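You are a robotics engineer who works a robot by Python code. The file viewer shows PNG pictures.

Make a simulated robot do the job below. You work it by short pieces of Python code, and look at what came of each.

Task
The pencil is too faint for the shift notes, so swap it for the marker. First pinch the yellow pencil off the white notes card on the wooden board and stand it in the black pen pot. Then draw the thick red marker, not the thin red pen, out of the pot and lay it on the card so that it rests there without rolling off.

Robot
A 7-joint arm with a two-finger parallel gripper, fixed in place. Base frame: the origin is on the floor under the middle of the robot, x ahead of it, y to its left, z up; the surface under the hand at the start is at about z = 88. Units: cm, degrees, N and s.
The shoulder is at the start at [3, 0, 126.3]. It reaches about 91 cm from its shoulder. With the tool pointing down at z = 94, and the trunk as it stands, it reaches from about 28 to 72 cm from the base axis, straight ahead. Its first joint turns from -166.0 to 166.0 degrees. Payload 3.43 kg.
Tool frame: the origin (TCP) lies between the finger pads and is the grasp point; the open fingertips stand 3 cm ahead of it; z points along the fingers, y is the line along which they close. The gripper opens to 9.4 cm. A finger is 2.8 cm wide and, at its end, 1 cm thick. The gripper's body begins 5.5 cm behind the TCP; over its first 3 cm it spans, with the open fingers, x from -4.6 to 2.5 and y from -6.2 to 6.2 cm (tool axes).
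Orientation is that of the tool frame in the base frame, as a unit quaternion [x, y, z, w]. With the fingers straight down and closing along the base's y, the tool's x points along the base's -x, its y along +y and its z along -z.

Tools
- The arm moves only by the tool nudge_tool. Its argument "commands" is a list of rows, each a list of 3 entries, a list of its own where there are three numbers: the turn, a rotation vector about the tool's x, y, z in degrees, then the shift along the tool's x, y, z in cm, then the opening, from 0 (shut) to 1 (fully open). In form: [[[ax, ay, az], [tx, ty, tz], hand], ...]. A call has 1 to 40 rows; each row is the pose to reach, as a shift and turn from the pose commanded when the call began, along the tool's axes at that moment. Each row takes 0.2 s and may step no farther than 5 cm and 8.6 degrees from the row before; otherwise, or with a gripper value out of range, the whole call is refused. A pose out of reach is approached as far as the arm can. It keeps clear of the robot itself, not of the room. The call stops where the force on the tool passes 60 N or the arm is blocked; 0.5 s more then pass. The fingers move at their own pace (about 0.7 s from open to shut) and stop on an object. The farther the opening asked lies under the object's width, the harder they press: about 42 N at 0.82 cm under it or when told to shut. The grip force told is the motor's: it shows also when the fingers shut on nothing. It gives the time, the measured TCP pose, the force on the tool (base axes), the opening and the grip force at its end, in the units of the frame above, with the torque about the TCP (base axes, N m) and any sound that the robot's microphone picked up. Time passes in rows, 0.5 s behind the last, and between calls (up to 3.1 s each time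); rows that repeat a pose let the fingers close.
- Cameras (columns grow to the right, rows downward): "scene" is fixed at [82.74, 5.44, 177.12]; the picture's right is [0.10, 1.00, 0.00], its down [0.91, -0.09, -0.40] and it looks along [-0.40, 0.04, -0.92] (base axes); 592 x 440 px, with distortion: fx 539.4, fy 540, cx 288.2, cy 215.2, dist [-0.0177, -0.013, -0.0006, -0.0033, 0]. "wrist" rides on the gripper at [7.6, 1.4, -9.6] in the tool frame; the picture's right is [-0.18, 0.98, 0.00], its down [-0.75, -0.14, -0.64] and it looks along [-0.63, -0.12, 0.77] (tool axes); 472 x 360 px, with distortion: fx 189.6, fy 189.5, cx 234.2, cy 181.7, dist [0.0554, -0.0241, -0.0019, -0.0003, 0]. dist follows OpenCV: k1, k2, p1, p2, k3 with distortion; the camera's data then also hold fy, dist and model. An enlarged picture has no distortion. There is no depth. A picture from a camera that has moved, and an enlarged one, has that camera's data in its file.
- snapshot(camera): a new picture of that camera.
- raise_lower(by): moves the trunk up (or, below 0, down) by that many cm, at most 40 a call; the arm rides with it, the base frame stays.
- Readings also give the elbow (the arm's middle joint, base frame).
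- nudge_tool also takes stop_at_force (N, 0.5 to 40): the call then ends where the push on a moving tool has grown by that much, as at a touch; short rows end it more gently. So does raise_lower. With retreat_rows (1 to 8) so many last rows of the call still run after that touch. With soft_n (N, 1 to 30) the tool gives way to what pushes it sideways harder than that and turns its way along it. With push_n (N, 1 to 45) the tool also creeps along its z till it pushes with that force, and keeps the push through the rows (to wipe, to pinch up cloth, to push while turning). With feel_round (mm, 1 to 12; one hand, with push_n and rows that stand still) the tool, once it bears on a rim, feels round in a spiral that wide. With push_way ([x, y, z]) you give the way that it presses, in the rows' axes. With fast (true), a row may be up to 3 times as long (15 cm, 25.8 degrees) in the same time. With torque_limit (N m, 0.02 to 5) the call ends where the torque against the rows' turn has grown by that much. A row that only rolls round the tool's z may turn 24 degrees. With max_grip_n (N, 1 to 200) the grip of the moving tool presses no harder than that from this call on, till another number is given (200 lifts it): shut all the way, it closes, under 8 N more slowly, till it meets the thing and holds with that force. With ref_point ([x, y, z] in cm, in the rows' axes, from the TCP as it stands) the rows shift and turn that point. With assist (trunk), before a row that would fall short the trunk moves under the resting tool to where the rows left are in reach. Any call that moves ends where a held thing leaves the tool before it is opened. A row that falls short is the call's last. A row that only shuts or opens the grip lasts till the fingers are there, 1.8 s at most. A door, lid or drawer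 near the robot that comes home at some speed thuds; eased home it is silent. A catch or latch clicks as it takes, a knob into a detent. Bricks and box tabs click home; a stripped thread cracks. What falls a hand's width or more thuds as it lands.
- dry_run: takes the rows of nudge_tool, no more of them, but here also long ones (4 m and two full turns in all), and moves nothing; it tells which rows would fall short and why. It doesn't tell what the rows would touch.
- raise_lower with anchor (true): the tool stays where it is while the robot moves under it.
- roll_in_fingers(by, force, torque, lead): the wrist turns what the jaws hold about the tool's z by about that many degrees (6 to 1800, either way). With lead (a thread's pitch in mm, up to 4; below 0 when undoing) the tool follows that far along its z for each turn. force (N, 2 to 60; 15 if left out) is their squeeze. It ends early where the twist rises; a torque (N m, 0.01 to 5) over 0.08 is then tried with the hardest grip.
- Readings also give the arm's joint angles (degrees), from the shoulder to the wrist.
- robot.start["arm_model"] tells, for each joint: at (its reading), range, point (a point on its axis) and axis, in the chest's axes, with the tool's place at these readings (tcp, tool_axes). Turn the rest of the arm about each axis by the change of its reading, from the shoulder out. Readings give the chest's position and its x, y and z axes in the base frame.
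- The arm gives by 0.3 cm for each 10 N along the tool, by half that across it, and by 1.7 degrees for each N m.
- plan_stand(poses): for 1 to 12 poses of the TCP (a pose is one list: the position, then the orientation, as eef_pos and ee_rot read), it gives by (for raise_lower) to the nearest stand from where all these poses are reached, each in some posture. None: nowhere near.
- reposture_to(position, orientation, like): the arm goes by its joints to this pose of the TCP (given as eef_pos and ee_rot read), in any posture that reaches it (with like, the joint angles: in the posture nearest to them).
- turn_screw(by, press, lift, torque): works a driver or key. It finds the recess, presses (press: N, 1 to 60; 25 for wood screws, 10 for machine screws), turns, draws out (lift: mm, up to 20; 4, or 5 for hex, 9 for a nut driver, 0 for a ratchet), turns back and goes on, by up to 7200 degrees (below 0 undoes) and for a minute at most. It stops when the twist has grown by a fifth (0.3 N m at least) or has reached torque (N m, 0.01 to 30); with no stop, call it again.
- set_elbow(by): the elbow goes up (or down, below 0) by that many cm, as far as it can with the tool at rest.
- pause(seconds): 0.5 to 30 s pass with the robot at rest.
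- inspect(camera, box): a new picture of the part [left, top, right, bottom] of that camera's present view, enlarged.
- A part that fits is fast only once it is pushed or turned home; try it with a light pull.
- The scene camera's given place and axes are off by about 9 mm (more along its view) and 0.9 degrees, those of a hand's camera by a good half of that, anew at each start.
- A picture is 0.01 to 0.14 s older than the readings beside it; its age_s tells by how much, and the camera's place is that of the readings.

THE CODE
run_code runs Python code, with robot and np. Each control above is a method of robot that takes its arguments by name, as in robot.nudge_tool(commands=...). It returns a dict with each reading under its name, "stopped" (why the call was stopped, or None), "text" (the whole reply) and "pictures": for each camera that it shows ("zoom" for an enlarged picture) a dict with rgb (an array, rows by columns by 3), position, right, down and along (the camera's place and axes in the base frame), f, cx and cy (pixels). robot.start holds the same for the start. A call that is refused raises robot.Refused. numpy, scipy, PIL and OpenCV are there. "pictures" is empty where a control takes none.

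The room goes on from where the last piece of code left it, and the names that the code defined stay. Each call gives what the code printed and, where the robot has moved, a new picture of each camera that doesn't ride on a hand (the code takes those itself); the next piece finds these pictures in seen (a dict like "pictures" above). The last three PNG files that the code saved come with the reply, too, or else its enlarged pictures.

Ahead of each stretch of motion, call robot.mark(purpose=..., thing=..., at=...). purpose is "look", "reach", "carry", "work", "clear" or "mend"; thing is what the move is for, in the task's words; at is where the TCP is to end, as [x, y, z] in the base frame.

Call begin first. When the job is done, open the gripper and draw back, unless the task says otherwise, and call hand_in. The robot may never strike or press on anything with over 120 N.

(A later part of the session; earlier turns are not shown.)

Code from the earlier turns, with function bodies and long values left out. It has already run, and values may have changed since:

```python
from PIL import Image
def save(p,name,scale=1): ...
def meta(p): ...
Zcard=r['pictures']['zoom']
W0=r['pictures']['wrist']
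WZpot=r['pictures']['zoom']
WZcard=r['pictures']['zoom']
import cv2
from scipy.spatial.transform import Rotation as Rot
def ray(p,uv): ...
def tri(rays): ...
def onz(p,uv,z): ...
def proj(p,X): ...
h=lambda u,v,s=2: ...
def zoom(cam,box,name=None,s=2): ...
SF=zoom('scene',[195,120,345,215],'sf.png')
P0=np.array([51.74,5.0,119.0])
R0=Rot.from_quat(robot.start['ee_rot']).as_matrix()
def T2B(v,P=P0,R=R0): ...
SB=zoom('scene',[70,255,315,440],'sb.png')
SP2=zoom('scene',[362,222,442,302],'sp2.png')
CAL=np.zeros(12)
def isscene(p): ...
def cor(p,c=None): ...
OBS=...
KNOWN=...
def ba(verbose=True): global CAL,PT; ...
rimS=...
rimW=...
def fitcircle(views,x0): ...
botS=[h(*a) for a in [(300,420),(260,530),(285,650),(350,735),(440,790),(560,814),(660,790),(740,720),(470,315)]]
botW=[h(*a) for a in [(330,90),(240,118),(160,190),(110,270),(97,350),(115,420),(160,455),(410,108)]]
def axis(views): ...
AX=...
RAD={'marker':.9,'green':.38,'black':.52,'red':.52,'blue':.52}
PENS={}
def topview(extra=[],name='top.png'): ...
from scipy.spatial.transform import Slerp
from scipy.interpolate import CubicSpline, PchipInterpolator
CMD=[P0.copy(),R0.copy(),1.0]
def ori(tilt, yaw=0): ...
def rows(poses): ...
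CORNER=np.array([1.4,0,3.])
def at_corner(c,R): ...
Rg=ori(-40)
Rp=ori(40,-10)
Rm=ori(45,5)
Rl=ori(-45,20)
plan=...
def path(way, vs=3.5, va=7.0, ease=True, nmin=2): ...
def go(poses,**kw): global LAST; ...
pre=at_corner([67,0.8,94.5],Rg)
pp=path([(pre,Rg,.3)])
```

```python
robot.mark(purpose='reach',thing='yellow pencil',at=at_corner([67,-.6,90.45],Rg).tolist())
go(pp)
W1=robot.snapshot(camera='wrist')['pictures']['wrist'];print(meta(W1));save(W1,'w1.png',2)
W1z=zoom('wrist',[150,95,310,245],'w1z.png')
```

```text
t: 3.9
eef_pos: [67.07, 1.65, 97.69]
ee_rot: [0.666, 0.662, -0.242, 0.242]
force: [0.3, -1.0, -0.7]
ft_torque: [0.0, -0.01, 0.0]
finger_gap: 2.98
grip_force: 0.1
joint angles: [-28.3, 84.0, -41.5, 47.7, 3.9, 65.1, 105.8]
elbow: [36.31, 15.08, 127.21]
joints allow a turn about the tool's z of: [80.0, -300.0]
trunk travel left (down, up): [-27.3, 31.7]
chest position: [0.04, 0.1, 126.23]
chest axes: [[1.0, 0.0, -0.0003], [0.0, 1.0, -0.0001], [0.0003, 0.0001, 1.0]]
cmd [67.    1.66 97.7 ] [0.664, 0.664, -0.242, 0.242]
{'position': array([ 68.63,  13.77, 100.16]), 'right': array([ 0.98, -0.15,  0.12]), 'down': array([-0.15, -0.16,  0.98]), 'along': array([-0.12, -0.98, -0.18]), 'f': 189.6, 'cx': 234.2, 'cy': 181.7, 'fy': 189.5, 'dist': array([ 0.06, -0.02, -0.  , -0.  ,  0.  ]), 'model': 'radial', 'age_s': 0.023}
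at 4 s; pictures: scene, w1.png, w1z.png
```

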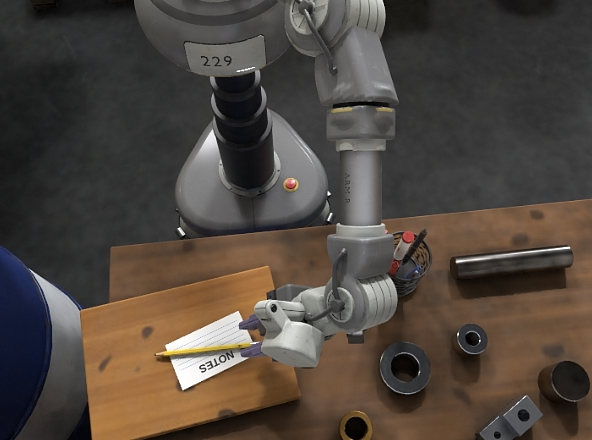

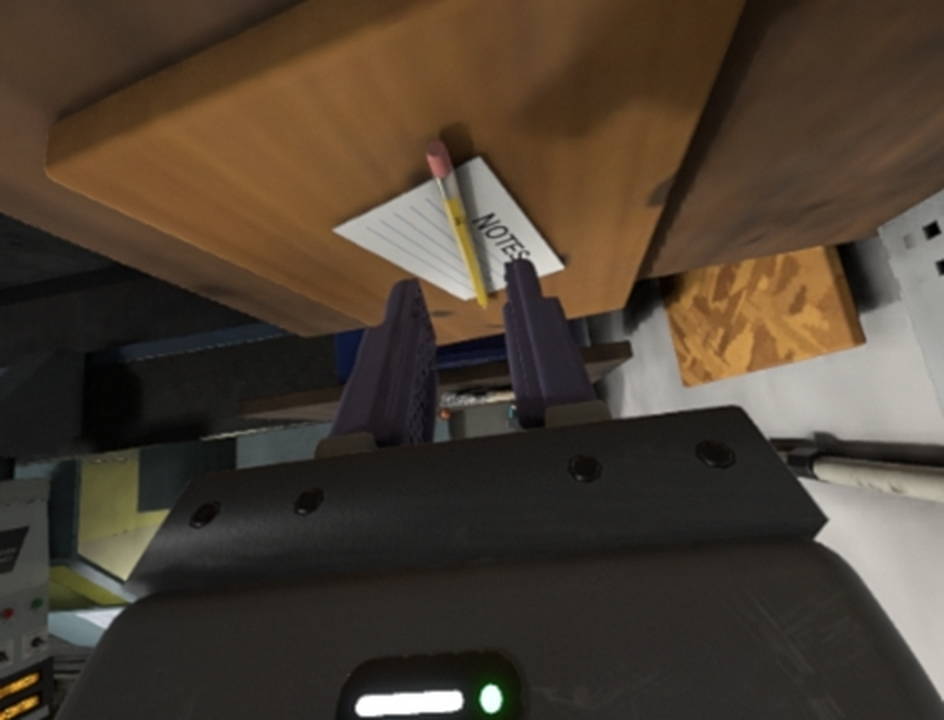

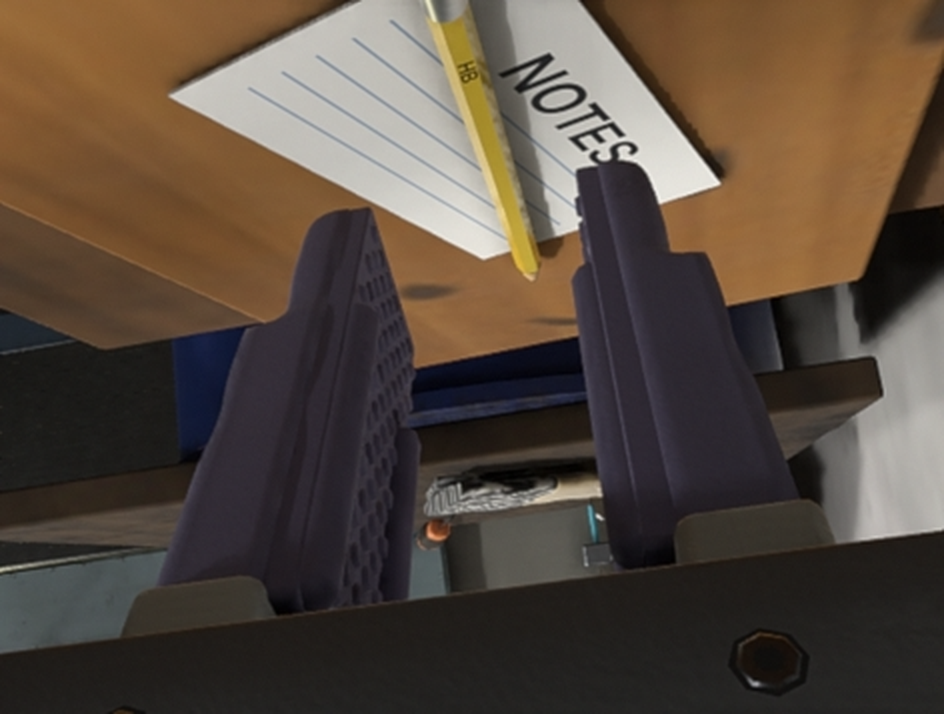

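```python
P1=np.array(LAST['eef_pos']);R1=Rot.from_quat(LAST['ee_rot']).as_matrix()
W1c=zoom('wrist',[160,62,290,160],'w1c.png',3)
S1z=zoom('scene',[200,285,330,380],'s1z.png')
```

```text
at 4 s; pictures: w1c.png, s1z.png
```

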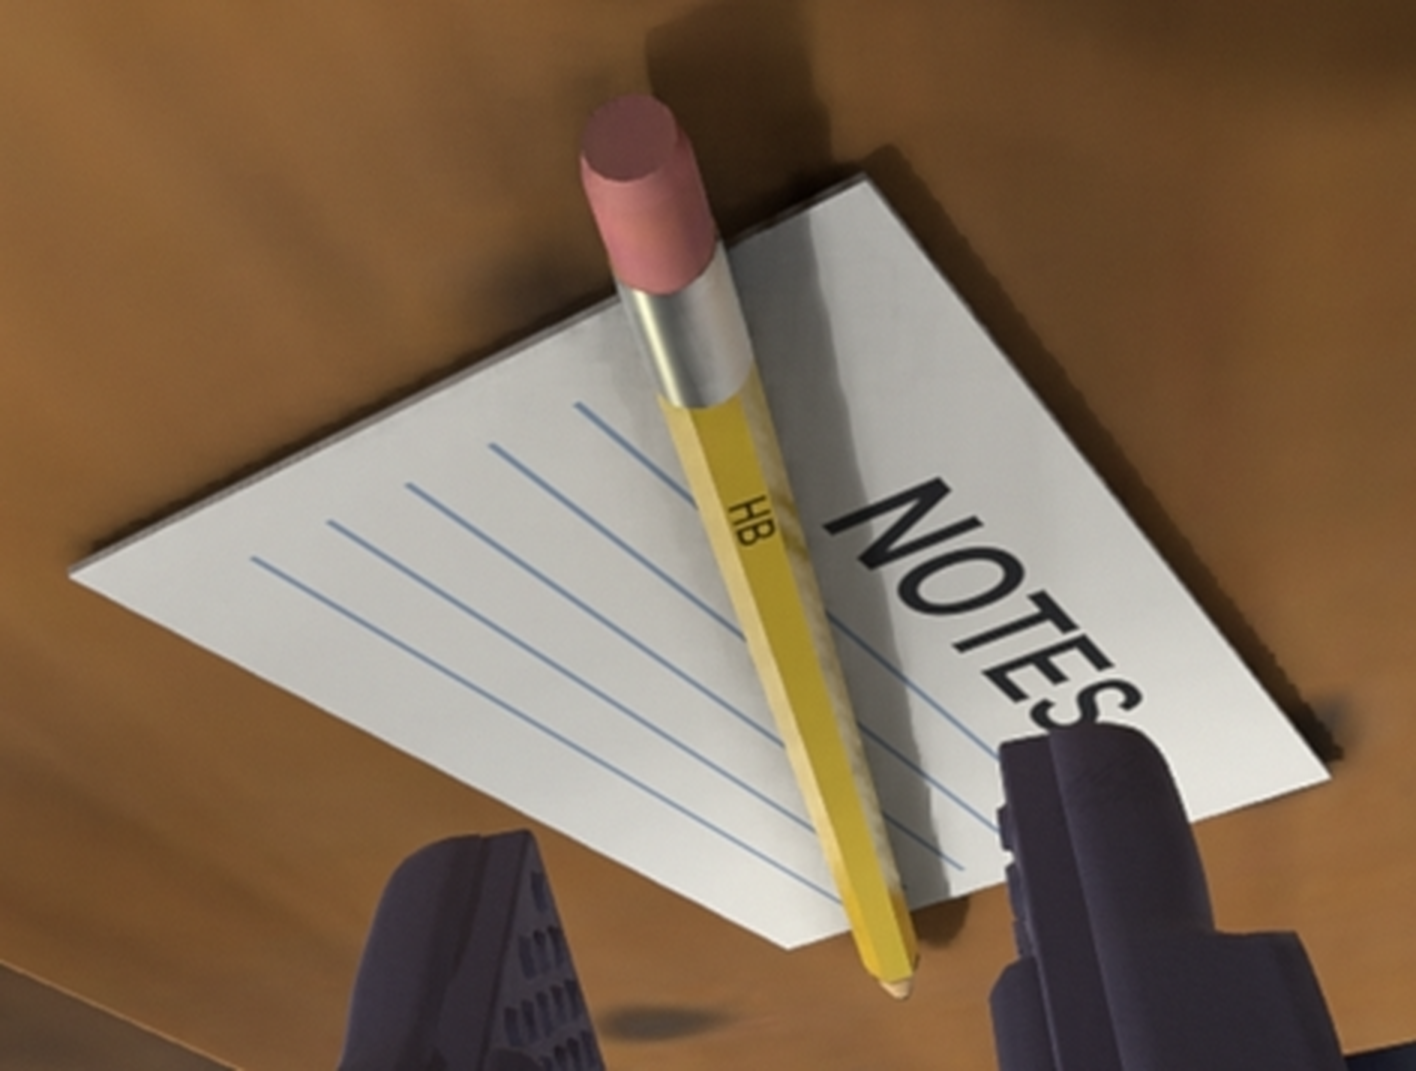

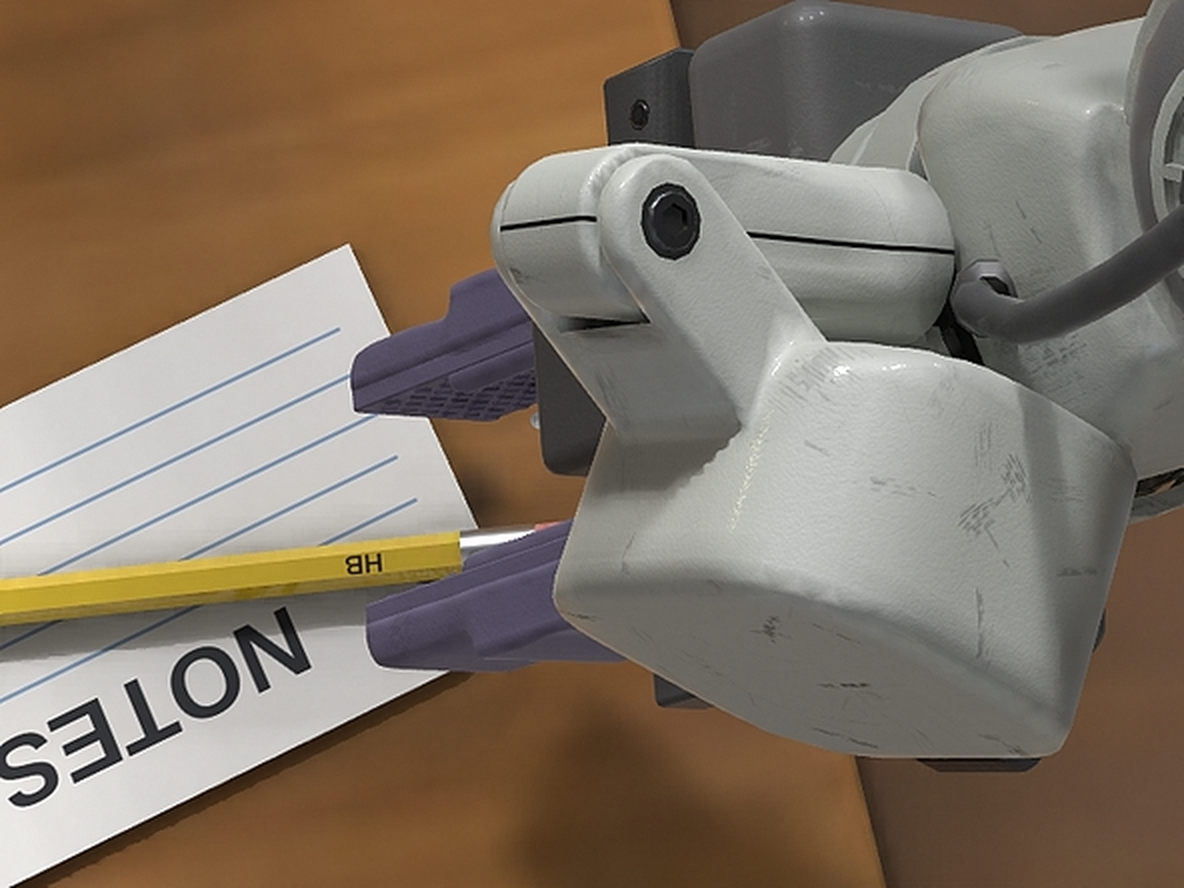

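```python
OBS['A'].append((W1c,h(69,575,3)));OBS['B'].append((W1c,h(866,178,3)));OBS['C'].append((W1c,h(1331,776,3)))
OBS['D']=[(Zcard,(100,203)),(SB,h(462,430)),(W1c,h(789,950,3))]
OBS['eraser'].append((W1c,h(631,138,3)))
OBS['l1']=[(Zcard,(384,103)),(WZcard,h(537,224)),(W1c,h(252,557,3)),(S1z,h(340,328))]
OBS['l5']=[(Zcard,(418,176.5)),(WZcard,h(617,332)),(W1c,h(576,404,3)),(S1z,h(416,499))]
KNOWN+= [(W1c,T2B((1.4,-1.56,3),P1,R1),h(528,830,3)),(W1c,T2B((1.4,1.56,3),P1,R1),h(999,742,3)),(S1z,T2B((-1.4,-1.56,3),P1,R1),h(353,412)),(S1z,T2B((-1.4,1.56,3),P1,R1),h(367,604))]
ba()
def tray(p,uv,P,R):
    o,d=ray(cor(p),uv);return R.T@(o-P),R.T@d
for nm,a,b in [('screw',(571,542),(671,220)),('c1',(1050,70),(1130,455)),('c2',(885,595),(556,600)),('c3',(788,30),(945,365)),('c4',(770,440),(740,425)),('c5',(555,712),(497,230)),('c6',(1065,65),(1060,750)),('c7',(730,555),(605,425))]:
    print(nm,tri([tray(SF,h(*a),P0,R0),tray(S1z,h(*b),P1,R1)]))
for p,X,uv in KNOWN:
    o,d=ray(cor(p),uv);print((o+d*((X-o)@d)-X))
zc=np.mean([PT[k][2] for k in ['A','B','l1','l5']])
print('tip',onz(cor(Zcard),(56,241),zc+.37),'er',onz(cor(Zcard),(495,195),zc+.37))
```

```text
cal [-0.27 -0.64  0.61  0.11 -0.12  0.41  0.19  0.12  0.26  0.02  0.13  0.08] cost 16.137027832205654
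A [61.26 -1.7  90.17] [0.04 0.06 0.07] [0.05 0.01 0.02 0.03]
B [68.45  0.91 90.13] [0.04 0.06 0.08] [0.03 0.02 0.02 0.01]
C [ 72.77 -11.03  90.17] [0.04 0.08 0.07] [0.02 0.03 0.03 0.03]
eraser [67.04  2.27 90.58] [0.04 0.06 0.08] [0.02 0.02 0.02]
marker [ 55.53  25.26 101.54] [0.08 0.09 0.13] [0.02 0.02]
green [ 55.74  21.15 105.16] [0.07 0.08 0.11] [0. 0.]
black [ 54.96  27.82 102.27] [0.09 0.11 0.13] [0. 0.]
red [ 59.62  22.46 102.18] [0.08 0.08 0.12] [0. 0.]
blue [ 60.61  26.04 102.15] [0.08 0.09 0.13] [0.03 0.03]
board1 [54.01  3.86 89.39] [0.1  0.1  0.32] [0.05 0.05]
board2 [75.32  6.86 89.7 ] [0.12 0.11 0.24] [0.03 0.03]
board3 [ 58.56 -27.54  89.93] [0.11 0.19 0.27] [0.02 0.02]
knot [ 63.12 -16.59  89.81] [0.16 0.22 0.41] [0.05 0.05]
D [ 65.61 -13.63  90.2 ] [0.05 0.08 0.08] [0.03 0.03 0.  ]
l1 [62.78 -1.95 90.21] [0.04 0.06 0.07] [0.01 0.02 0.02 0.01]
l5 [65.92 -0.8  90.2 ] [0.04 0.06 0.07] [0.03 0.02 0.02 0.02]
screw (array([ -8.58,   0.28, -14.65]), [0.010634990673230238, 0.01063499067322765])
c1 (array([ -8.49,   5.19, -22.84]), [0.3169986015452566, 0.316998601545256])
c2 (array([-7.26,  4.14, -9.82]), [0.03129793455557268, 0.031297934555569555])
c3 (array([ -4.36,   2.76, -16.38]), [1.1426219778967648, 1.1426219778967608])
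c4 (array([ -7.16,   2.7 , -13.94]), [0.014351467410234596, 0.014351467410234565])
c5 (array([ -9.55,  -0.12, -12.21]), [0.0106800500162243, 0.010680050016227908])
c6 (array([ -2.63,   6.79, -14.34]), [0.05666444701280853, 0.056664447012805694])
c7 (array([ -7.31,   2.16, -11.34]), [0.03987051918244087, 0.03987051918244222])
[ 0.08 -0.02  0.05]
[-0.03 -0.05  0.  ]
[ 0.07 -0.05  0.02]
[ 0.07 -0.06  0.03]
[ 0.01 -0.08  0.  ]
[ 0.02 -0.05 -0.01]
[ 0.05  0.04 -0.11]
[ 0.12  0.06 -0.12]
[ 0.05  0.05 -0.02]
[ 0.05  0.09 -0.02]
tip [ 67.03 -15.3   90.55] er [67.03  2.28 90.55]
at 4 s; pictures: none, as the robot has not moved
```

```python
pg=at_corner([66.97,-0.6,90.36],Rg)
robot.mark(purpose='reach',thing='yellow pencil',at=pg.tolist())
go(path([(pg,Rg,.2)],vs=.6),stop_at_force=4)
P2=np.array(LAST['eef_pos']);R2=Rot.from_quat(LAST['ee_rot']).as_matrix()
print('corner',T2B(CORNER,P2,R2))
W2=zoom('wrist',[185,105,285,180],'w2.png',3)
W2b=zoom('wrist',[140,90,310,210],'w2b.png',3)
```

```text
t: 6.5
eef_pos: [67.07, 0.34, 93.56]
ee_rot: [0.666, 0.662, -0.242, 0.242]
force: [0.7, 0.7, 2.3]
ft_torque: [-0.02, -0.03, 0.02]
finger_gap: 1.97
grip_force: 0.0
joint angles: [-26.1, 88.7, -41.1, 44.1, 4.1, 63.6, 107.0]
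elbow: [36.79, 13.83, 124.23]
joints allow a turn about the tool's z of: [70.0, -300.0]
trunk travel left (down, up): [-27.3, 31.7]
chest position: [0.03, 0.11, 126.23]
chest axes: [[1.0, 0.0001, -0.0002], [-0.0001, 1.0, -0.0001], [0.0002, 0.0001, 1.0]]
cmd [66.97  0.26 93.56] [0.664, 0.664, -0.242, 0.242]
corner [67.07 -0.52 90.36]
at 6 s; pictures: scene, w2.png, w2b.png
```

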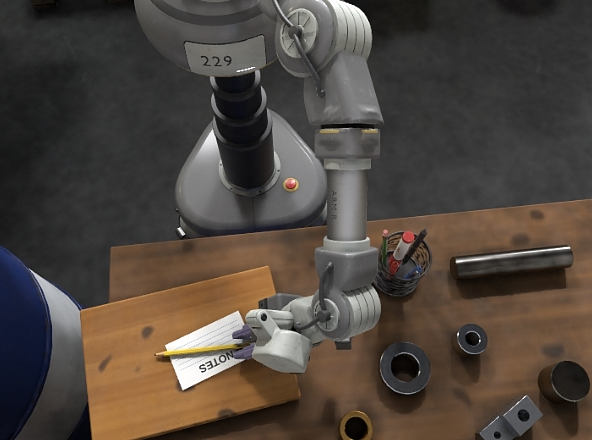

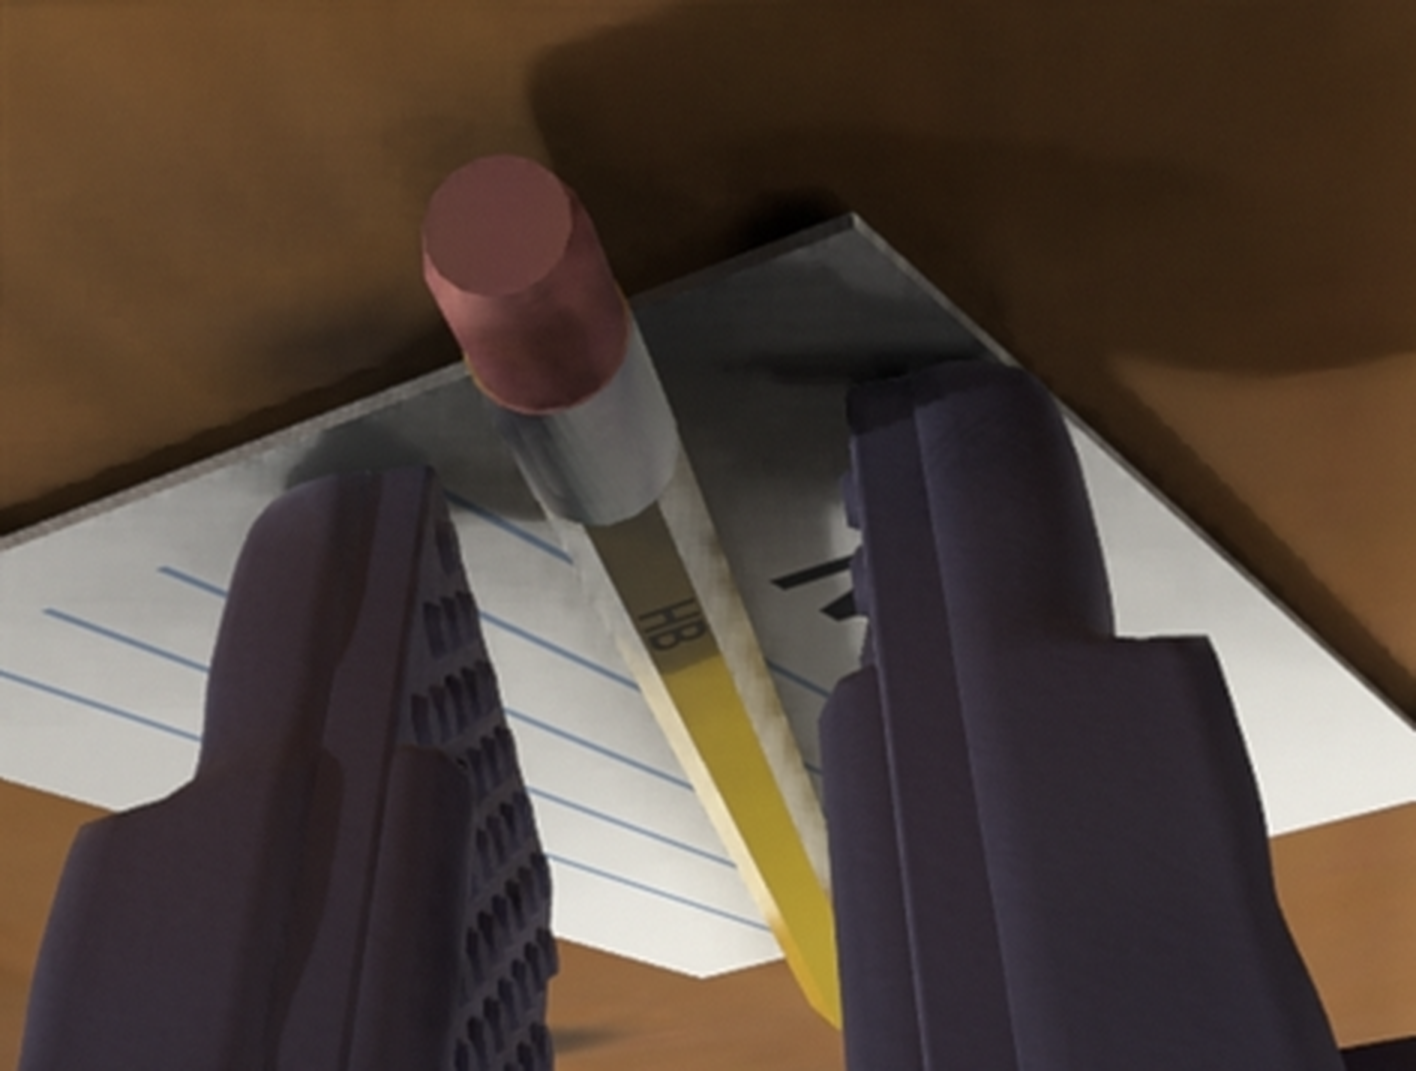

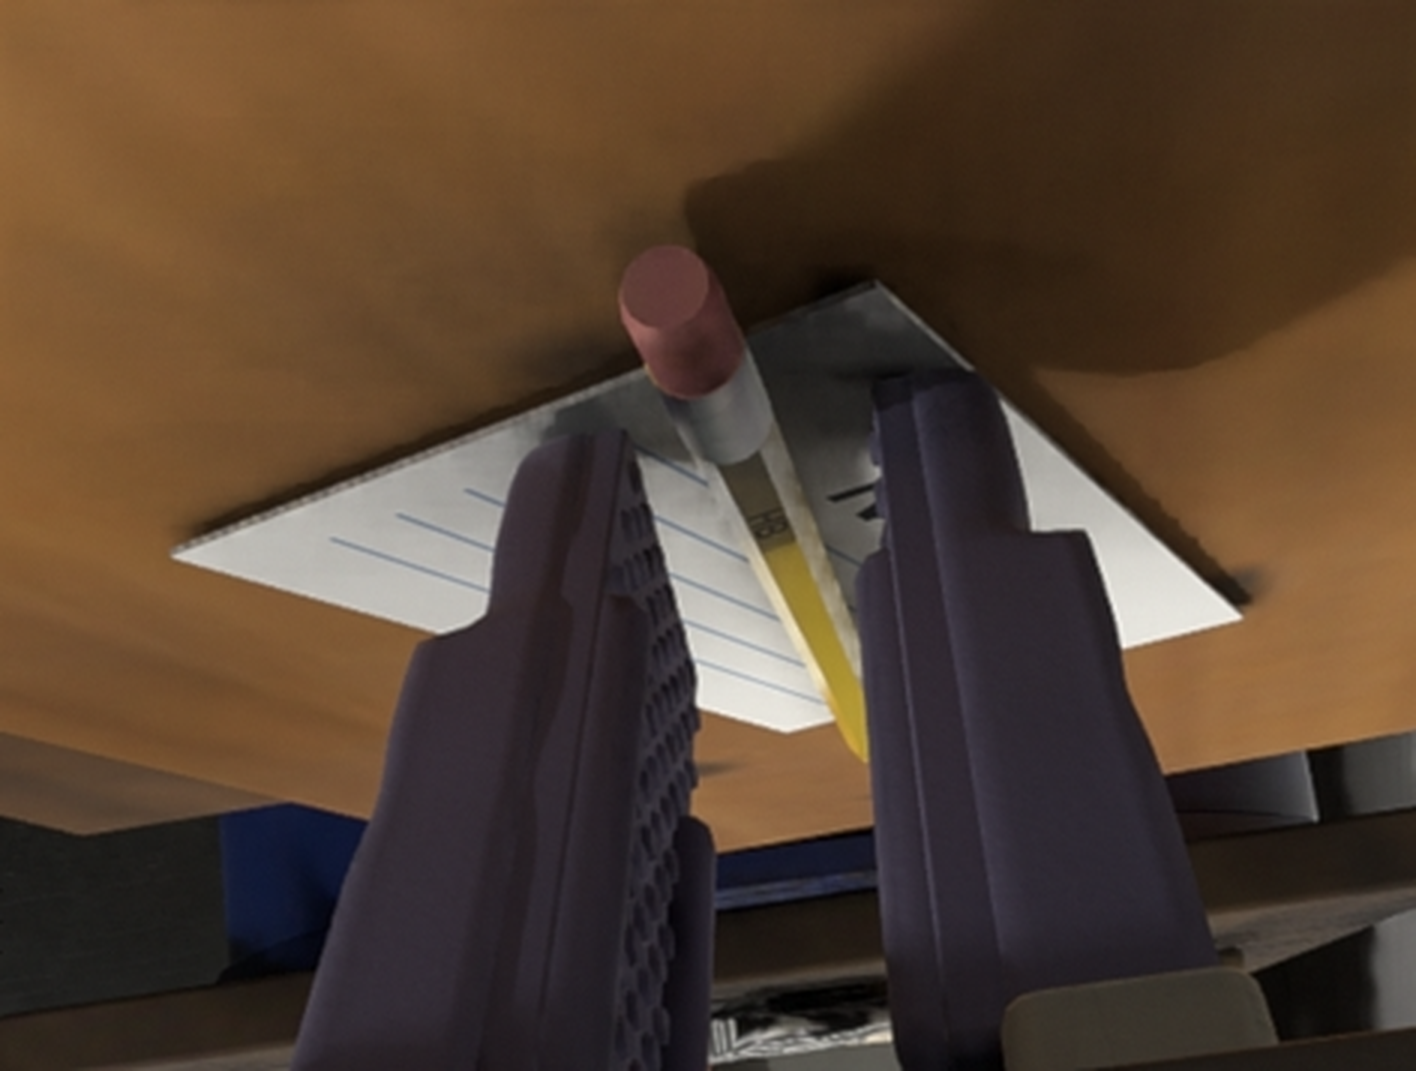

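```python
print(robot.snapshot(camera='wrist')['text'])
OBS['A'].append((W2b,h(170,556,3)));OBS['B'].append((W2,h(855,226,3)));OBS['C'].append((W2b,h(1243,617,3)));OBS['D'].append((W2,h(704,979,3)))
OBS['eraser'].append((W2,h(498,224,3)));OBS['l1'].append((W2b,h(331,539,3)))
ba(False);print({k:PT[k] for k in ['A','B','C','D','eraser','l1','l5']},CAL)
for uv in [h(432,465,3),h(848,384,3)]:
    o,d=ray(cor(W2),uv);print(o+d*(-0.52-o[1])/d[1])
```

```text
taken
{'A': array([61.38, -1.59, 90.34]), 'B': array([68.51,  0.99, 90.35]), 'C': array([ 72.8 , -10.88,  90.37]), 'D': array([ 65.71, -13.44,  90.41]), 'eraser': array([67.11,  2.35, 90.77]), 'l1': array([62.89, -1.84, 90.37]), 'l5': array([65.99, -0.7 , 90.36])} [-0.56 -0.45  0.57 -0.14 -0.44  0.81 -0.11  0.27  0.59 -0.04  0.04  0.19]
[66.2  -0.52 90.46]
[68.35 -0.52 90.44]
at 6 s; pictures: none, as the robot has not moved
```

```python
robot.mark(purpose='reach',thing='yellow pencil',at=pg.tolist())
go([(pg,Rg,0.0)],max_grip_n=16)
W3=zoom('wrist',[185,105,285,180],'w3.png',2)
S3=zoom('scene',[140,295,290,405],'s3.png')
```

```text
t: 7.7
eef_pos: [67.1, 0.34, 93.56]
ee_rot: [0.666, 0.663, -0.243, 0.243]
force: [-0.7, 0.5, 3.4]
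mean force: [-0.29, 0.67, 3.35]
ft_torque: [-0.03, 0.01, -0.01]
finger_gap: 0.63
grip_force: 33.4
joint angles: [-26.0, 88.8, -41.1, 43.8, 4.0, 63.8, 107.0]
elbow: [36.74, 13.93, 124.24]
joints allow a turn about the tool's z of: [70.0, -300.0]
trunk travel left (down, up): [-27.3, 31.7]
chest position: [0.01, 0.11, 126.23]
chest axes: [[1.0, 0.0, 0.0], [0.0, 1.0, -0.0002], [0.0, 0.0002, 1.0]]
cmd [66.97  0.26 93.56] [0.664, 0.664, -0.242, 0.242]
at 8 s; pictures: scene, w3.png, s3.png
```

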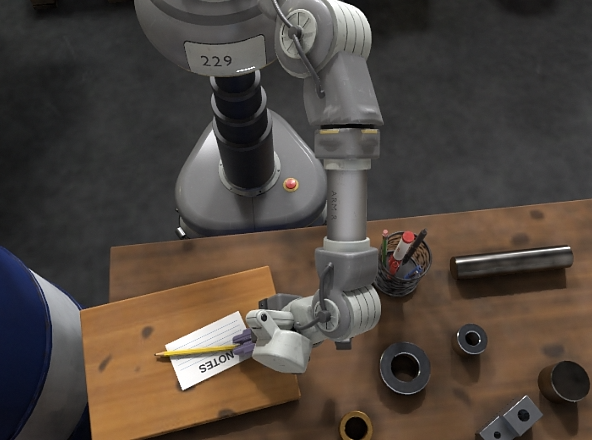

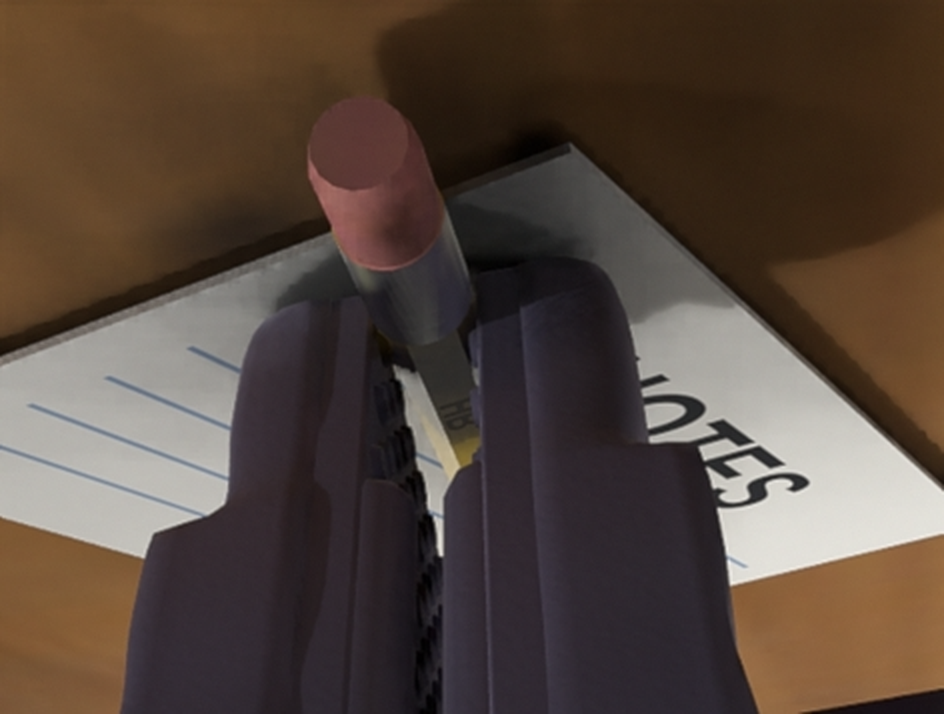

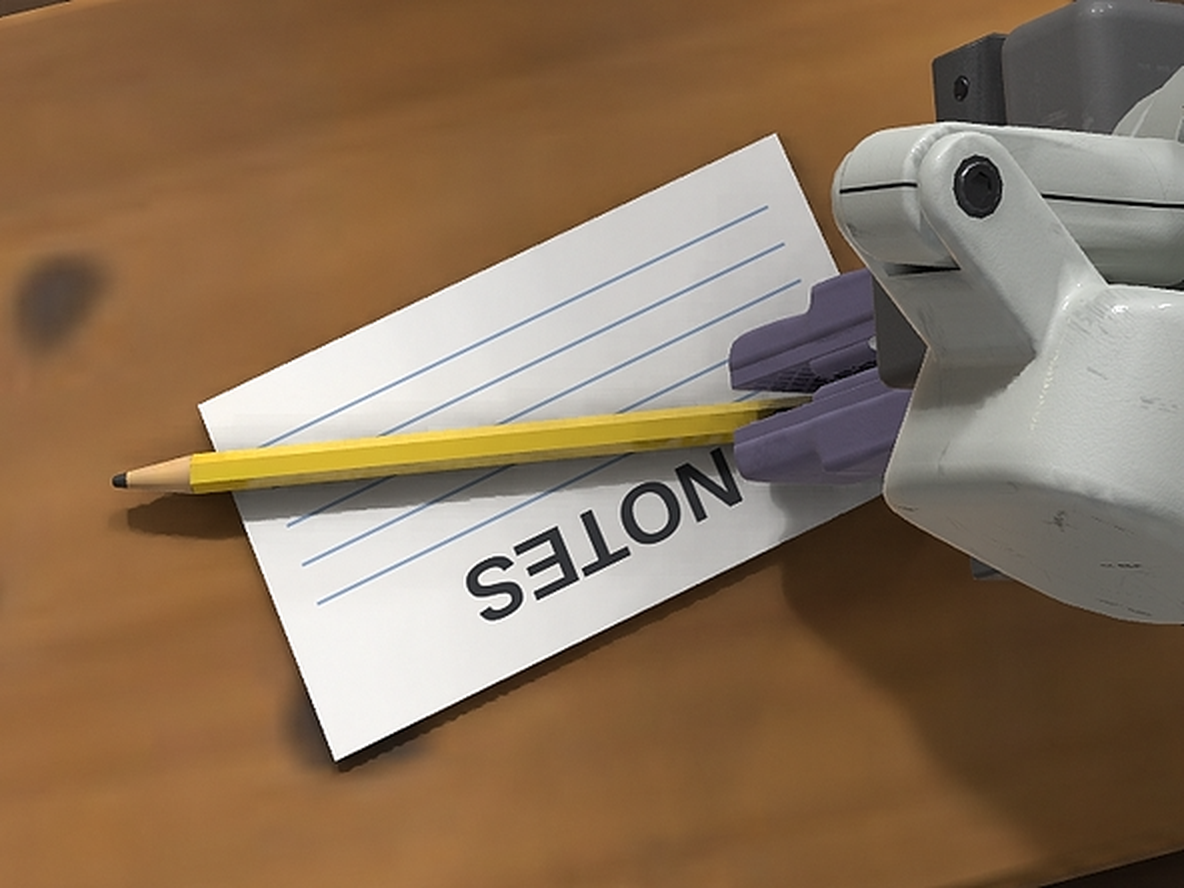

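```python
P3=np.array(LAST['eef_pos']);R3=Rot.from_quat(LAST['ee_rot']).as_matrix()
TIP_T=R3.T@(onz(cor(S3),h(112,482),90.77)-P3);ER_T=R3.T@(onz(cor(W3),h(358,143),90.77)-P3);print(TIP_T,ER_T,np.linalg.norm(TIP_T-ER_T))
up=pg+[0,0.3,5.5]
robot.mark(purpose='carry',thing='yellow pencil',at=up.tolist())
go(path([(up,Rg,0)],vs=1.5))
P4=np.array(LAST['eef_pos']);R4=Rot.from_quat(LAST['ee_rot']).as_matrix()
W4=zoom('wrist',[185,105,285,180],'w4.png',2)
S4=zoom('scene',[135,285,285,395],'s4.png')
print('pred tip',proj(cor(S4),T2B(TIP_T,P4,R4))*2+.5,'pred eraser',proj(cor(W4),T2B(ER_T,P4,R4))*2+.5)
```

```text
[-10.01   0.05  12.1 ] [3.3  0.22 0.86] 17.422359744643764
t: 9.3
eef_pos: [67.25, 0.48, 99.03]
ee_rot: [0.666, 0.663, -0.243, 0.243]
force: [-0.7, -0.5, -0.3]
ft_torque: [0.04, -0.02, -0.03]
finger_gap: 0.63
grip_force: 33.1
joint angles: [-27.9, 81.9, -41.7, 50.0, 3.3, 64.1, 104.3]
elbow: [36.43, 14.6, 128.73]
joints allow a turn about the tool's z of: [80.0, -300.0]
trunk travel left (down, up): [-27.3, 31.7]
chest position: [0.04, 0.1, 126.23]
chest axes: [[1.0, 0.0, -0.0003], [0.0, 1.0, -0.0001], [0.0003, 0.0001, 1.0]]
cmd [66.97  0.56 99.06] [0.664, 0.664, -0.242, 0.242]
pred tip [ 88.15 524.25] pred eraser [394.35 135.8 ]
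at 9 s; pictures: scene, w4.png, s4.png
```

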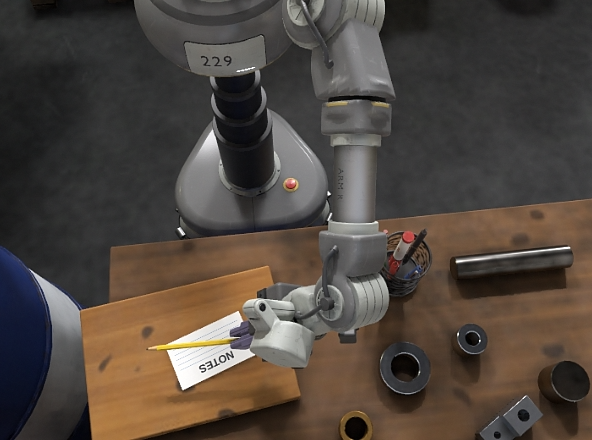

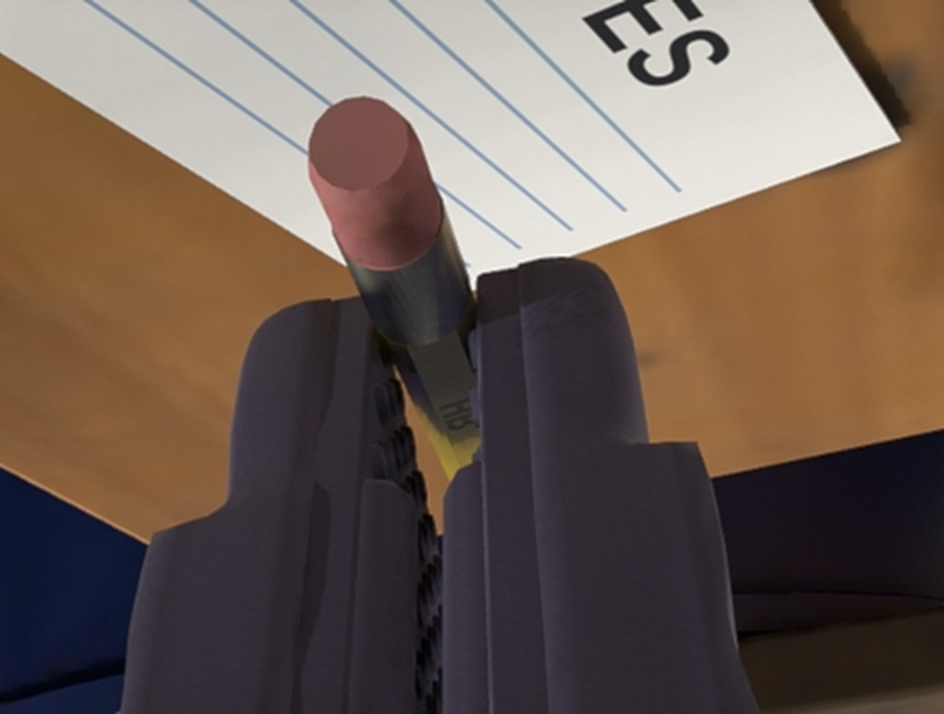

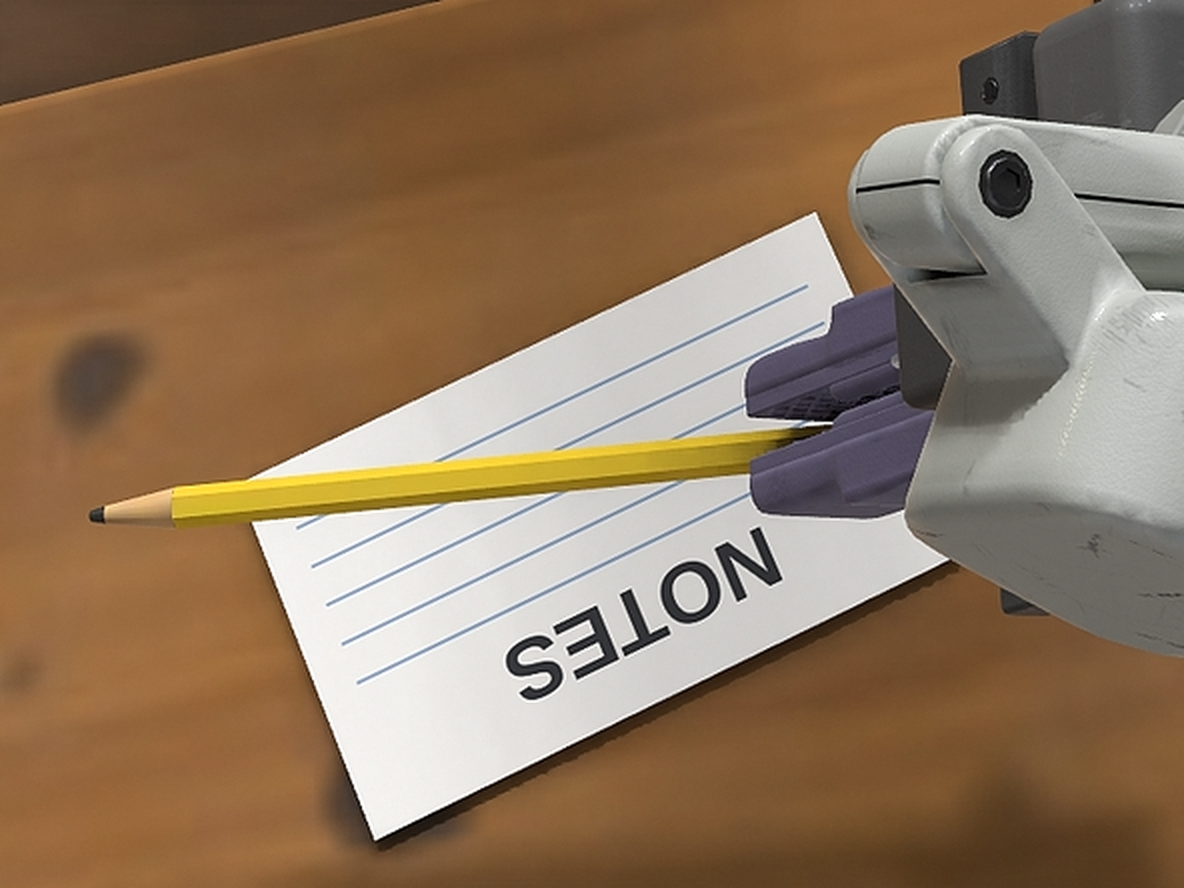

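```python
for W,Pc,Rc,Pm,Rm_ in [(W0,P0,R0,P0,R0),(W1,pre,Rg,P1,R1),(W1c,pre,Rg,P1,R1),(W2,pg,Rg,P2,R2),(W3,pg,Rg,P3,R3),(W4,up,Rg,P4,R4)]:
    print(Rc.T@(W['position']-Pc),Rm_.T@(W['position']-Pm),(Rc.T@W['along']).round(4).tolist(),(Rm_.T@W['along']).round(4).tolist())
ba()
def refit():
    global RIM
    RIM=fitcircle([(SP2,rimS),(WZpot,rimW)],[57,25,97,4])[0];print('rim',RIM,'bot',fitcircle([(SP2,botS),(WZpot,botW)],[57,25,89,4])[0])
    for k,v in AX.items():
        d=axis(v);t=PT[k];PENS[k]=(t,d)
        print(k,'top',t,'dir',d,'rim',t+d*(97.3-t[2])/d[2],'bottom',t+d*(88.4-t[2])/d[2])
refit()
```

```text
[ 7.47  1.35 -9.55] [ 7.47  1.35 -9.55] [-0.6326, -0.1197, 0.7651] [-0.6326, -0.1197, 0.7651]
[ 7.7   1.63 -9.67] [ 7.7   1.5  -9.69] [-0.63, -0.1232, 0.7668] [-0.63, -0.1184, 0.7675]
[ 7.7   1.63 -9.67] [ 7.7   1.5  -9.69] [-0.63, -0.1232, 0.7668] [-0.63, -0.1184, 0.7675]
[ 7.62  1.77 -9.83] [ 7.56  1.61 -9.78] [-0.6316, -0.1228, 0.7655] [-0.6316, -0.118, 0.7663]
[ 7.63  1.8  -9.82] [ 7.54  1.63 -9.79] [-0.6327, -0.1224, 0.7647] [-0.6308, -0.1188, 0.7668]
[ 7.48  1.71 -9.62] [ 7.5   1.39 -9.72] [-0.632, -0.1215, 0.7653] [-0.6302, -0.1179, 0.7674]
cal [-0.56 -0.45  0.57 -0.14 -0.44  0.81 -0.11  0.27  0.59 -0.04  0.04  0.19] cost 33.080171122292086
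A [61.38 -1.59 90.34] [0.04 0.05 0.05] [0.04 0.03 0.03 0.04 0.06]
B [68.51  0.99 90.35] [0.04 0.06 0.06] [0.04 0.02 0.02 0.07 0.04]
C [ 72.8  -10.88  90.37] [0.04 0.07 0.05] [0.01 0.02 0.02 0.06 0.06]
eraser [67.11  2.35 90.77] [0.04 0.06 0.06] [0.01 0.02 0.04 0.04]
marker [ 55.66  25.15 101.76] [0.08 0.09 0.12] [0.02 0.02]
green [ 55.84  21.07 105.32] [0.07 0.08 0.11] [0. 0.]
black [ 55.09  27.69 102.49] [0.08 0.1  0.13] [0. 0.]
red [ 59.71  22.36 102.39] [0.07 0.08 0.11] [0.01 0.01]
blue [ 60.7   25.92 102.39] [0.08 0.09 0.12] [0.03 0.03]
board1 [54.18  3.95 89.55] [0.1  0.1  0.32] [0.07 0.07]
board2 [75.36  6.9  90.  ] [0.12 0.11 0.23] [0.04 0.04]
board3 [ 58.64 -27.31  89.89] [0.11 0.18 0.26] [0.02 0.02]
knot [ 63.2  -16.41  89.88] [0.16 0.22 0.41] [0.05 0.05]
D [ 65.71 -13.44  90.41] [0.04 0.07 0.05] [0.02 0.04 0.06 0.07]
l1 [62.89 -1.84 90.37] [0.04 0.05 0.05] [0.   0.   0.05 0.02 0.06]
l5 [65.99 -0.7  90.36] [0.04 0.05 0.07] [0.03 0.03 0.02 0.02]
rim [57.27 25.16 97.53  3.96] bot [57.36 25.13 89.03  3.99]
marker top [ 55.66  25.15 101.76] dir [-0.01  0.    1.  ] rim [55.72 25.14 97.3 ] bottom [55.85 25.13 88.4 ]
green top [ 55.84  21.07 105.32] dir [-0.05 -0.13  0.99] rim [56.22 22.13 97.3 ] bottom [56.63 23.3  88.4 ]
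black top [ 55.09  27.69 102.49] dir [-0.05  0.06  1.  ] rim [55.34 27.39 97.3 ] bottom [55.78 26.87 88.4 ]
red top [ 59.71  22.36 102.39] dir [ 0.08 -0.1   0.99] rim [59.32 22.87 97.3 ] bottom [58.65 23.75 88.4 ]
blue top [ 60.7   25.92 102.39] dir [0.09 0.05 1.  ] rim [60.26 25.68 97.3 ] bottom [59.5  25.26 88.4 ]
at 9 s; pictures: none, as the robot has not moved
```

```python
TIP_T=np.array([-10.01,0,12.1]);ER_T=np.array([3.3,0,.86]);DP=(TIP_T-ER_T)/np.linalg.norm(TIP_T-ER_T)
def boxes(gap):
    g=gap/2;B={}
    for s,n in((1,'+'),(-1,'-')):
        B['tip'+n]=([-1.4,min(s*g,s*(g+1.05)),1.1],[1.4,max(s*g,s*(g+1.05)),3])
        B['fin'+n]=([-1.4,min(s*(g-.12),s*(g+1.7)),-5.5],[1.4,max(s*(g-.12),s*(g+1.7)),1.1])
    B['body']=([-4.6,-6.2,-16],[2.5,6.2,-5.5]);B['br']=([-10,-1.5,-17],[-2,7,-9.3]);B['cam']=([2,-1,-12],[9.6,3.6,-7.6])
    return B
def clear(P,R,gap,skip=()):
    out={}
    items={k:(np.array([t-d*s for s in np.arange(RAD[k]*.5,12,.2)]),RAD[k]) for k,(t,d) in PENS.items() if k not in skip}
    a=np.linspace(0,2*np.pi,90);items['rim']=(np.c_[RIM[0]+RIM[3]*np.cos(a),RIM[1]+RIM[3]*np.sin(a),0*a+RIM[2]],.22)
    for k,(X,r) in items.items():
        Y=(X-P)@R;best=(99,'')
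        for n,(lo,hi) in boxes(gap).items():
            dd=np.linalg.norm(np.maximum(0,np.maximum(np.array(lo)-Y,Y-np.array(hi))),axis=1).min()-r
            if dd<best[0]: best=(round(float(dd),2),n)
        out[k]=best
    return out
az=np.radians(72);u=np.array([np.cos(az),np.sin(az),0]);C=np.array([RIM[0],RIM[1],0])
bot=C+1.8*u+[0,0,88.5];rimp=C+3.0*u+[0,0,97.5];dn=(bot-rimp)/np.linalg.norm(bot-rimp)
def pen_ori(dn,yaw,DT):
    y=np.array([np.cos(np.radians(yaw)),np.sin(np.radians(yaw)),0]);y=y-dn*(y@dn);y/=np.linalg.norm(y)
    yt=np.array([0,1.,0]);yt=yt-DT*(yt@DT);yt/=np.linalg.norm(yt)
    return np.array([dn,y,np.cross(dn,y)]).T@np.array([DT,yt,np.cross(DT,yt)])
for yaw in(-25,-20,-15,-10,-5,0,5):
    R=pen_ori(dn,yaw,DP);print(yaw,clear(bot-R@TIP_T,R,1.6))
print()
for tilt in(35,40,45):
  for yaw in(0,4.5,9):
    R=ori(tilt,yaw);c=PT['marker']+Rot.from_euler('z',yaw,degrees=True).apply([0,.7,-1.3]);print(tilt,yaw,clear(at_corner(c,R),R,3.0,('marker',)),clear(at_corner(c,R),R,1.65)['green'])
```

```text
-25 {'marker': (0.91, 'fin-'), 'green': (0.84, 'body'), 'black': (0.02, 'fin-'), 'red': (1.78, 'fin+'), 'blue': (0.76, 'tip+'), 'rim': (3.36, 'tip-')}
-20 {'marker': (0.84, 'fin-'), 'green': (0.8, 'body'), 'black': (0.24, 'fin-'), 'red': (1.75, 'fin+'), 'blue': (0.6, 'fin+'), 'rim': (3.44, 'tip-')}
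-15 {'marker': (0.76, 'fin-'), 'green': (0.82, 'body'), 'black': (0.48, 'fin-'), 'red': (1.79, 'fin+'), 'blue': (0.35, 'fin+'), 'rim': (3.43, 'tip+')}
-10 {'marker': (0.66, 'fin-'), 'green': (0.87, 'body'), 'black': (0.61, 'tip-'), 'red': (1.91, 'fin+'), 'blue': (0.1, 'fin+'), 'rim': (3.35, 'tip+')}
-5 {'marker': (0.56, 'fin-'), 'green': (0.98, 'body'), 'black': (0.74, 'tip-'), 'red': (2.02, 'fin+'), 'blue': (-0.11, 'fin+'), 'rim': (3.28, 'tip+')}
0 {'marker': (0.48, 'fin-'), 'green': (1.13, 'body'), 'black': (0.85, 'tip-'), 'red': (2.11, 'fin+'), 'blue': (-0.27, 'fin+'), 'rim': (3.23, 'tip+')}
5 {'marker': (0.48, 'fin-'), 'green': (1.33, 'body'), 'black': (0.94, 'tip-'), 'red': (2.17, 'fin+'), 'blue': (-0.35, 'fin+'), 'rim': (3.18, 'tip+')}

35 0 {'green': (0.64, 'fin+'), 'black': (1.49, 'tip-'), 'red': (0.19, 'fin+'), 'blue': (1.61, 'fin+'), 'rim': (1.11, 'tip-')} (-0.03, 'fin+')
35 4.5 {'green': (0.87, 'fin-'), 'black': (1.62, 'tip-'), 'red': (-0.01, 'fin+'), 'blue': (1.47, 'fin+'), 'rim': (1.1, 'tip-')} (0.2, 'fin-')
35 9 {'green': (0.55, 'fin-'), 'black': (1.75, 'tip-'), 'red': (-0.22, 'fin+'), 'blue': (1.37, 'fin+'), 'rim': (1.11, 'tip-')} (-0.12, 'fin-')
40 0 {'green': (0.62, 'fin+'), 'black': (1.49, 'tip-'), 'red': (0.17, 'fin+'), 'blue': (1.68, 'fin+'), 'rim': (0.91, 'tip-')} (-0.05, 'fin+')
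40 4.5 {'green': (0.87, 'fin-'), 'black': (1.62, 'tip-'), 'red': (-0.04, 'fin+'), 'blue': (1.51, 'fin+'), 'rim': (0.92, 'tip-')} (0.2, 'fin-')
40 9 {'green': (0.55, 'fin-'), 'black': (1.75, 'tip-'), 'red': (-0.25, 'fin+'), 'blue': (1.39, 'fin+'), 'rim': (0.91, 'tip-')} (-0.12, 'fin-')
45 0 {'green': (0.6, 'fin+'), 'black': (1.49, 'tip-'), 'red': (0.14, 'fin+'), 'blue': (1.74, 'fin+'), 'rim': (0.73, 'tip-')} (-0.07, 'fin+')
45 4.5 {'green': (0.87, 'fin+'), 'black': (1.62, 'tip-'), 'red': (-0.06, 'fin+'), 'blue': (1.56, 'fin+'), 'rim': (0.73, 'tip-')} (0.2, 'fin-')
45 9 {'green': (0.55, 'fin-'), 'black': (1.75, 'tip-'), 'red': (-0.27, 'fin+'), 'blue': (1.41, 'fin+'), 'rim': (0.74, 'tip-')} (-0.12, 'fin-')
at 9 s; pictures: none, as the robot has not moved
```

```python
Rp=pen_ori(dn,-17,DP)
tip_above=C+2.2*u+[0,0,104.2]
pa=tip_above-Rp@TIP_T
Rmid=Slerp([0,1],Rot.from_matrix([Rg,Rp]))(.5).as_matrix()
pp=path([((up+pa)/2+[0.5,-2.0,3.5],Rmid,0),(pa,Rp,0)],vs=3,va=6)
def pclear(P,R,a=TIP_T,b=ER_T):
    X=np.array([P+R@(a+(b-a)*s) for s in np.linspace(0,1,50)])
    return min((round(float(np.linalg.norm(X[:,None]-np.array([t-d*s for s in np.arange(0,13,.2)])[None],axis=2).min()-RAD[k]-.4),2),k) for k,(t,d) in PENS.items())
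print(len(pp),robot.dry_run(commands=rows(pp))['text'])
for p,r,g in pp: print(p,'tip',p+r@TIP_T,pclear(p,r),min(clear(p,r,.7).values()))
```

```text
16 every row is in reach
[66.79  1.01 99.92] tip [ 66.71 -14.33  96.54] (20.1, 'red') (8.49, 'cam')
[ 66.42   1.95 101.6 ] tip [ 66.2  -13.11  97.14] (18.73, 'red') (8.69, 'cam')
[ 65.88   3.36 103.9 ] tip [ 65.48 -11.17  97.94] (16.77, 'red') (9.22, 'cam')
[ 65.31   4.86 106.06] tip [64.76 -8.99 98.67] (15.06, 'red') (10.1, 'cam')
[ 64.73   6.43 108.07] tip [64.07 -6.59 99.31] (13.69, 'red') (11.46, 'cam')
[ 64.13   8.07 109.91] tip [63.39 -3.98 99.87] (12.72, 'red') (12.77, 'body')
[ 63.51   9.78 111.55] tip [ 62.73  -1.18 100.33] (11.78, 'green') (12.04, 'tip-')
[ 62.87  11.55 112.97] tip [ 62.09   1.79 100.7 ] (11.18, 'green') (10.66, 'tip-')
[ 62.22  13.41 114.26] tip [ 61.46   4.94 101.05] (10.4, 'green') (9.7, 'tip-')
[ 61.54  15.36 115.47] tip [ 60.85   8.28 101.47] (9.06, 'green') (9.34, 'tip-')
[ 60.83  17.4  116.61] tip [ 60.25  11.79 101.95] (7.19, 'green') (9.31, 'tip-')
[ 60.11  19.54 117.63] tip [ 59.67  15.44 102.48] (4.92, 'green') (9.33, 'tip-')
[ 59.36  21.76 118.53] tip [ 59.09  19.22 103.03] (2.32, 'red') (10.04, 'tip-')
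[ 58.6   24.06 119.28] tip [ 58.53  23.09 103.6 ] (0.93, 'red') (11.31, 'tip-')
[ 58.05  25.71 119.71] tip [ 58.14  25.86 104.  ] (2.11, 'blue') (12.45, 'tip-')
[ 57.77  26.55 119.89] tip [ 57.95  27.25 104.2 ] (2.44, 'black') (13.05, 'tip-')
at 9 s; pictures: scene
```

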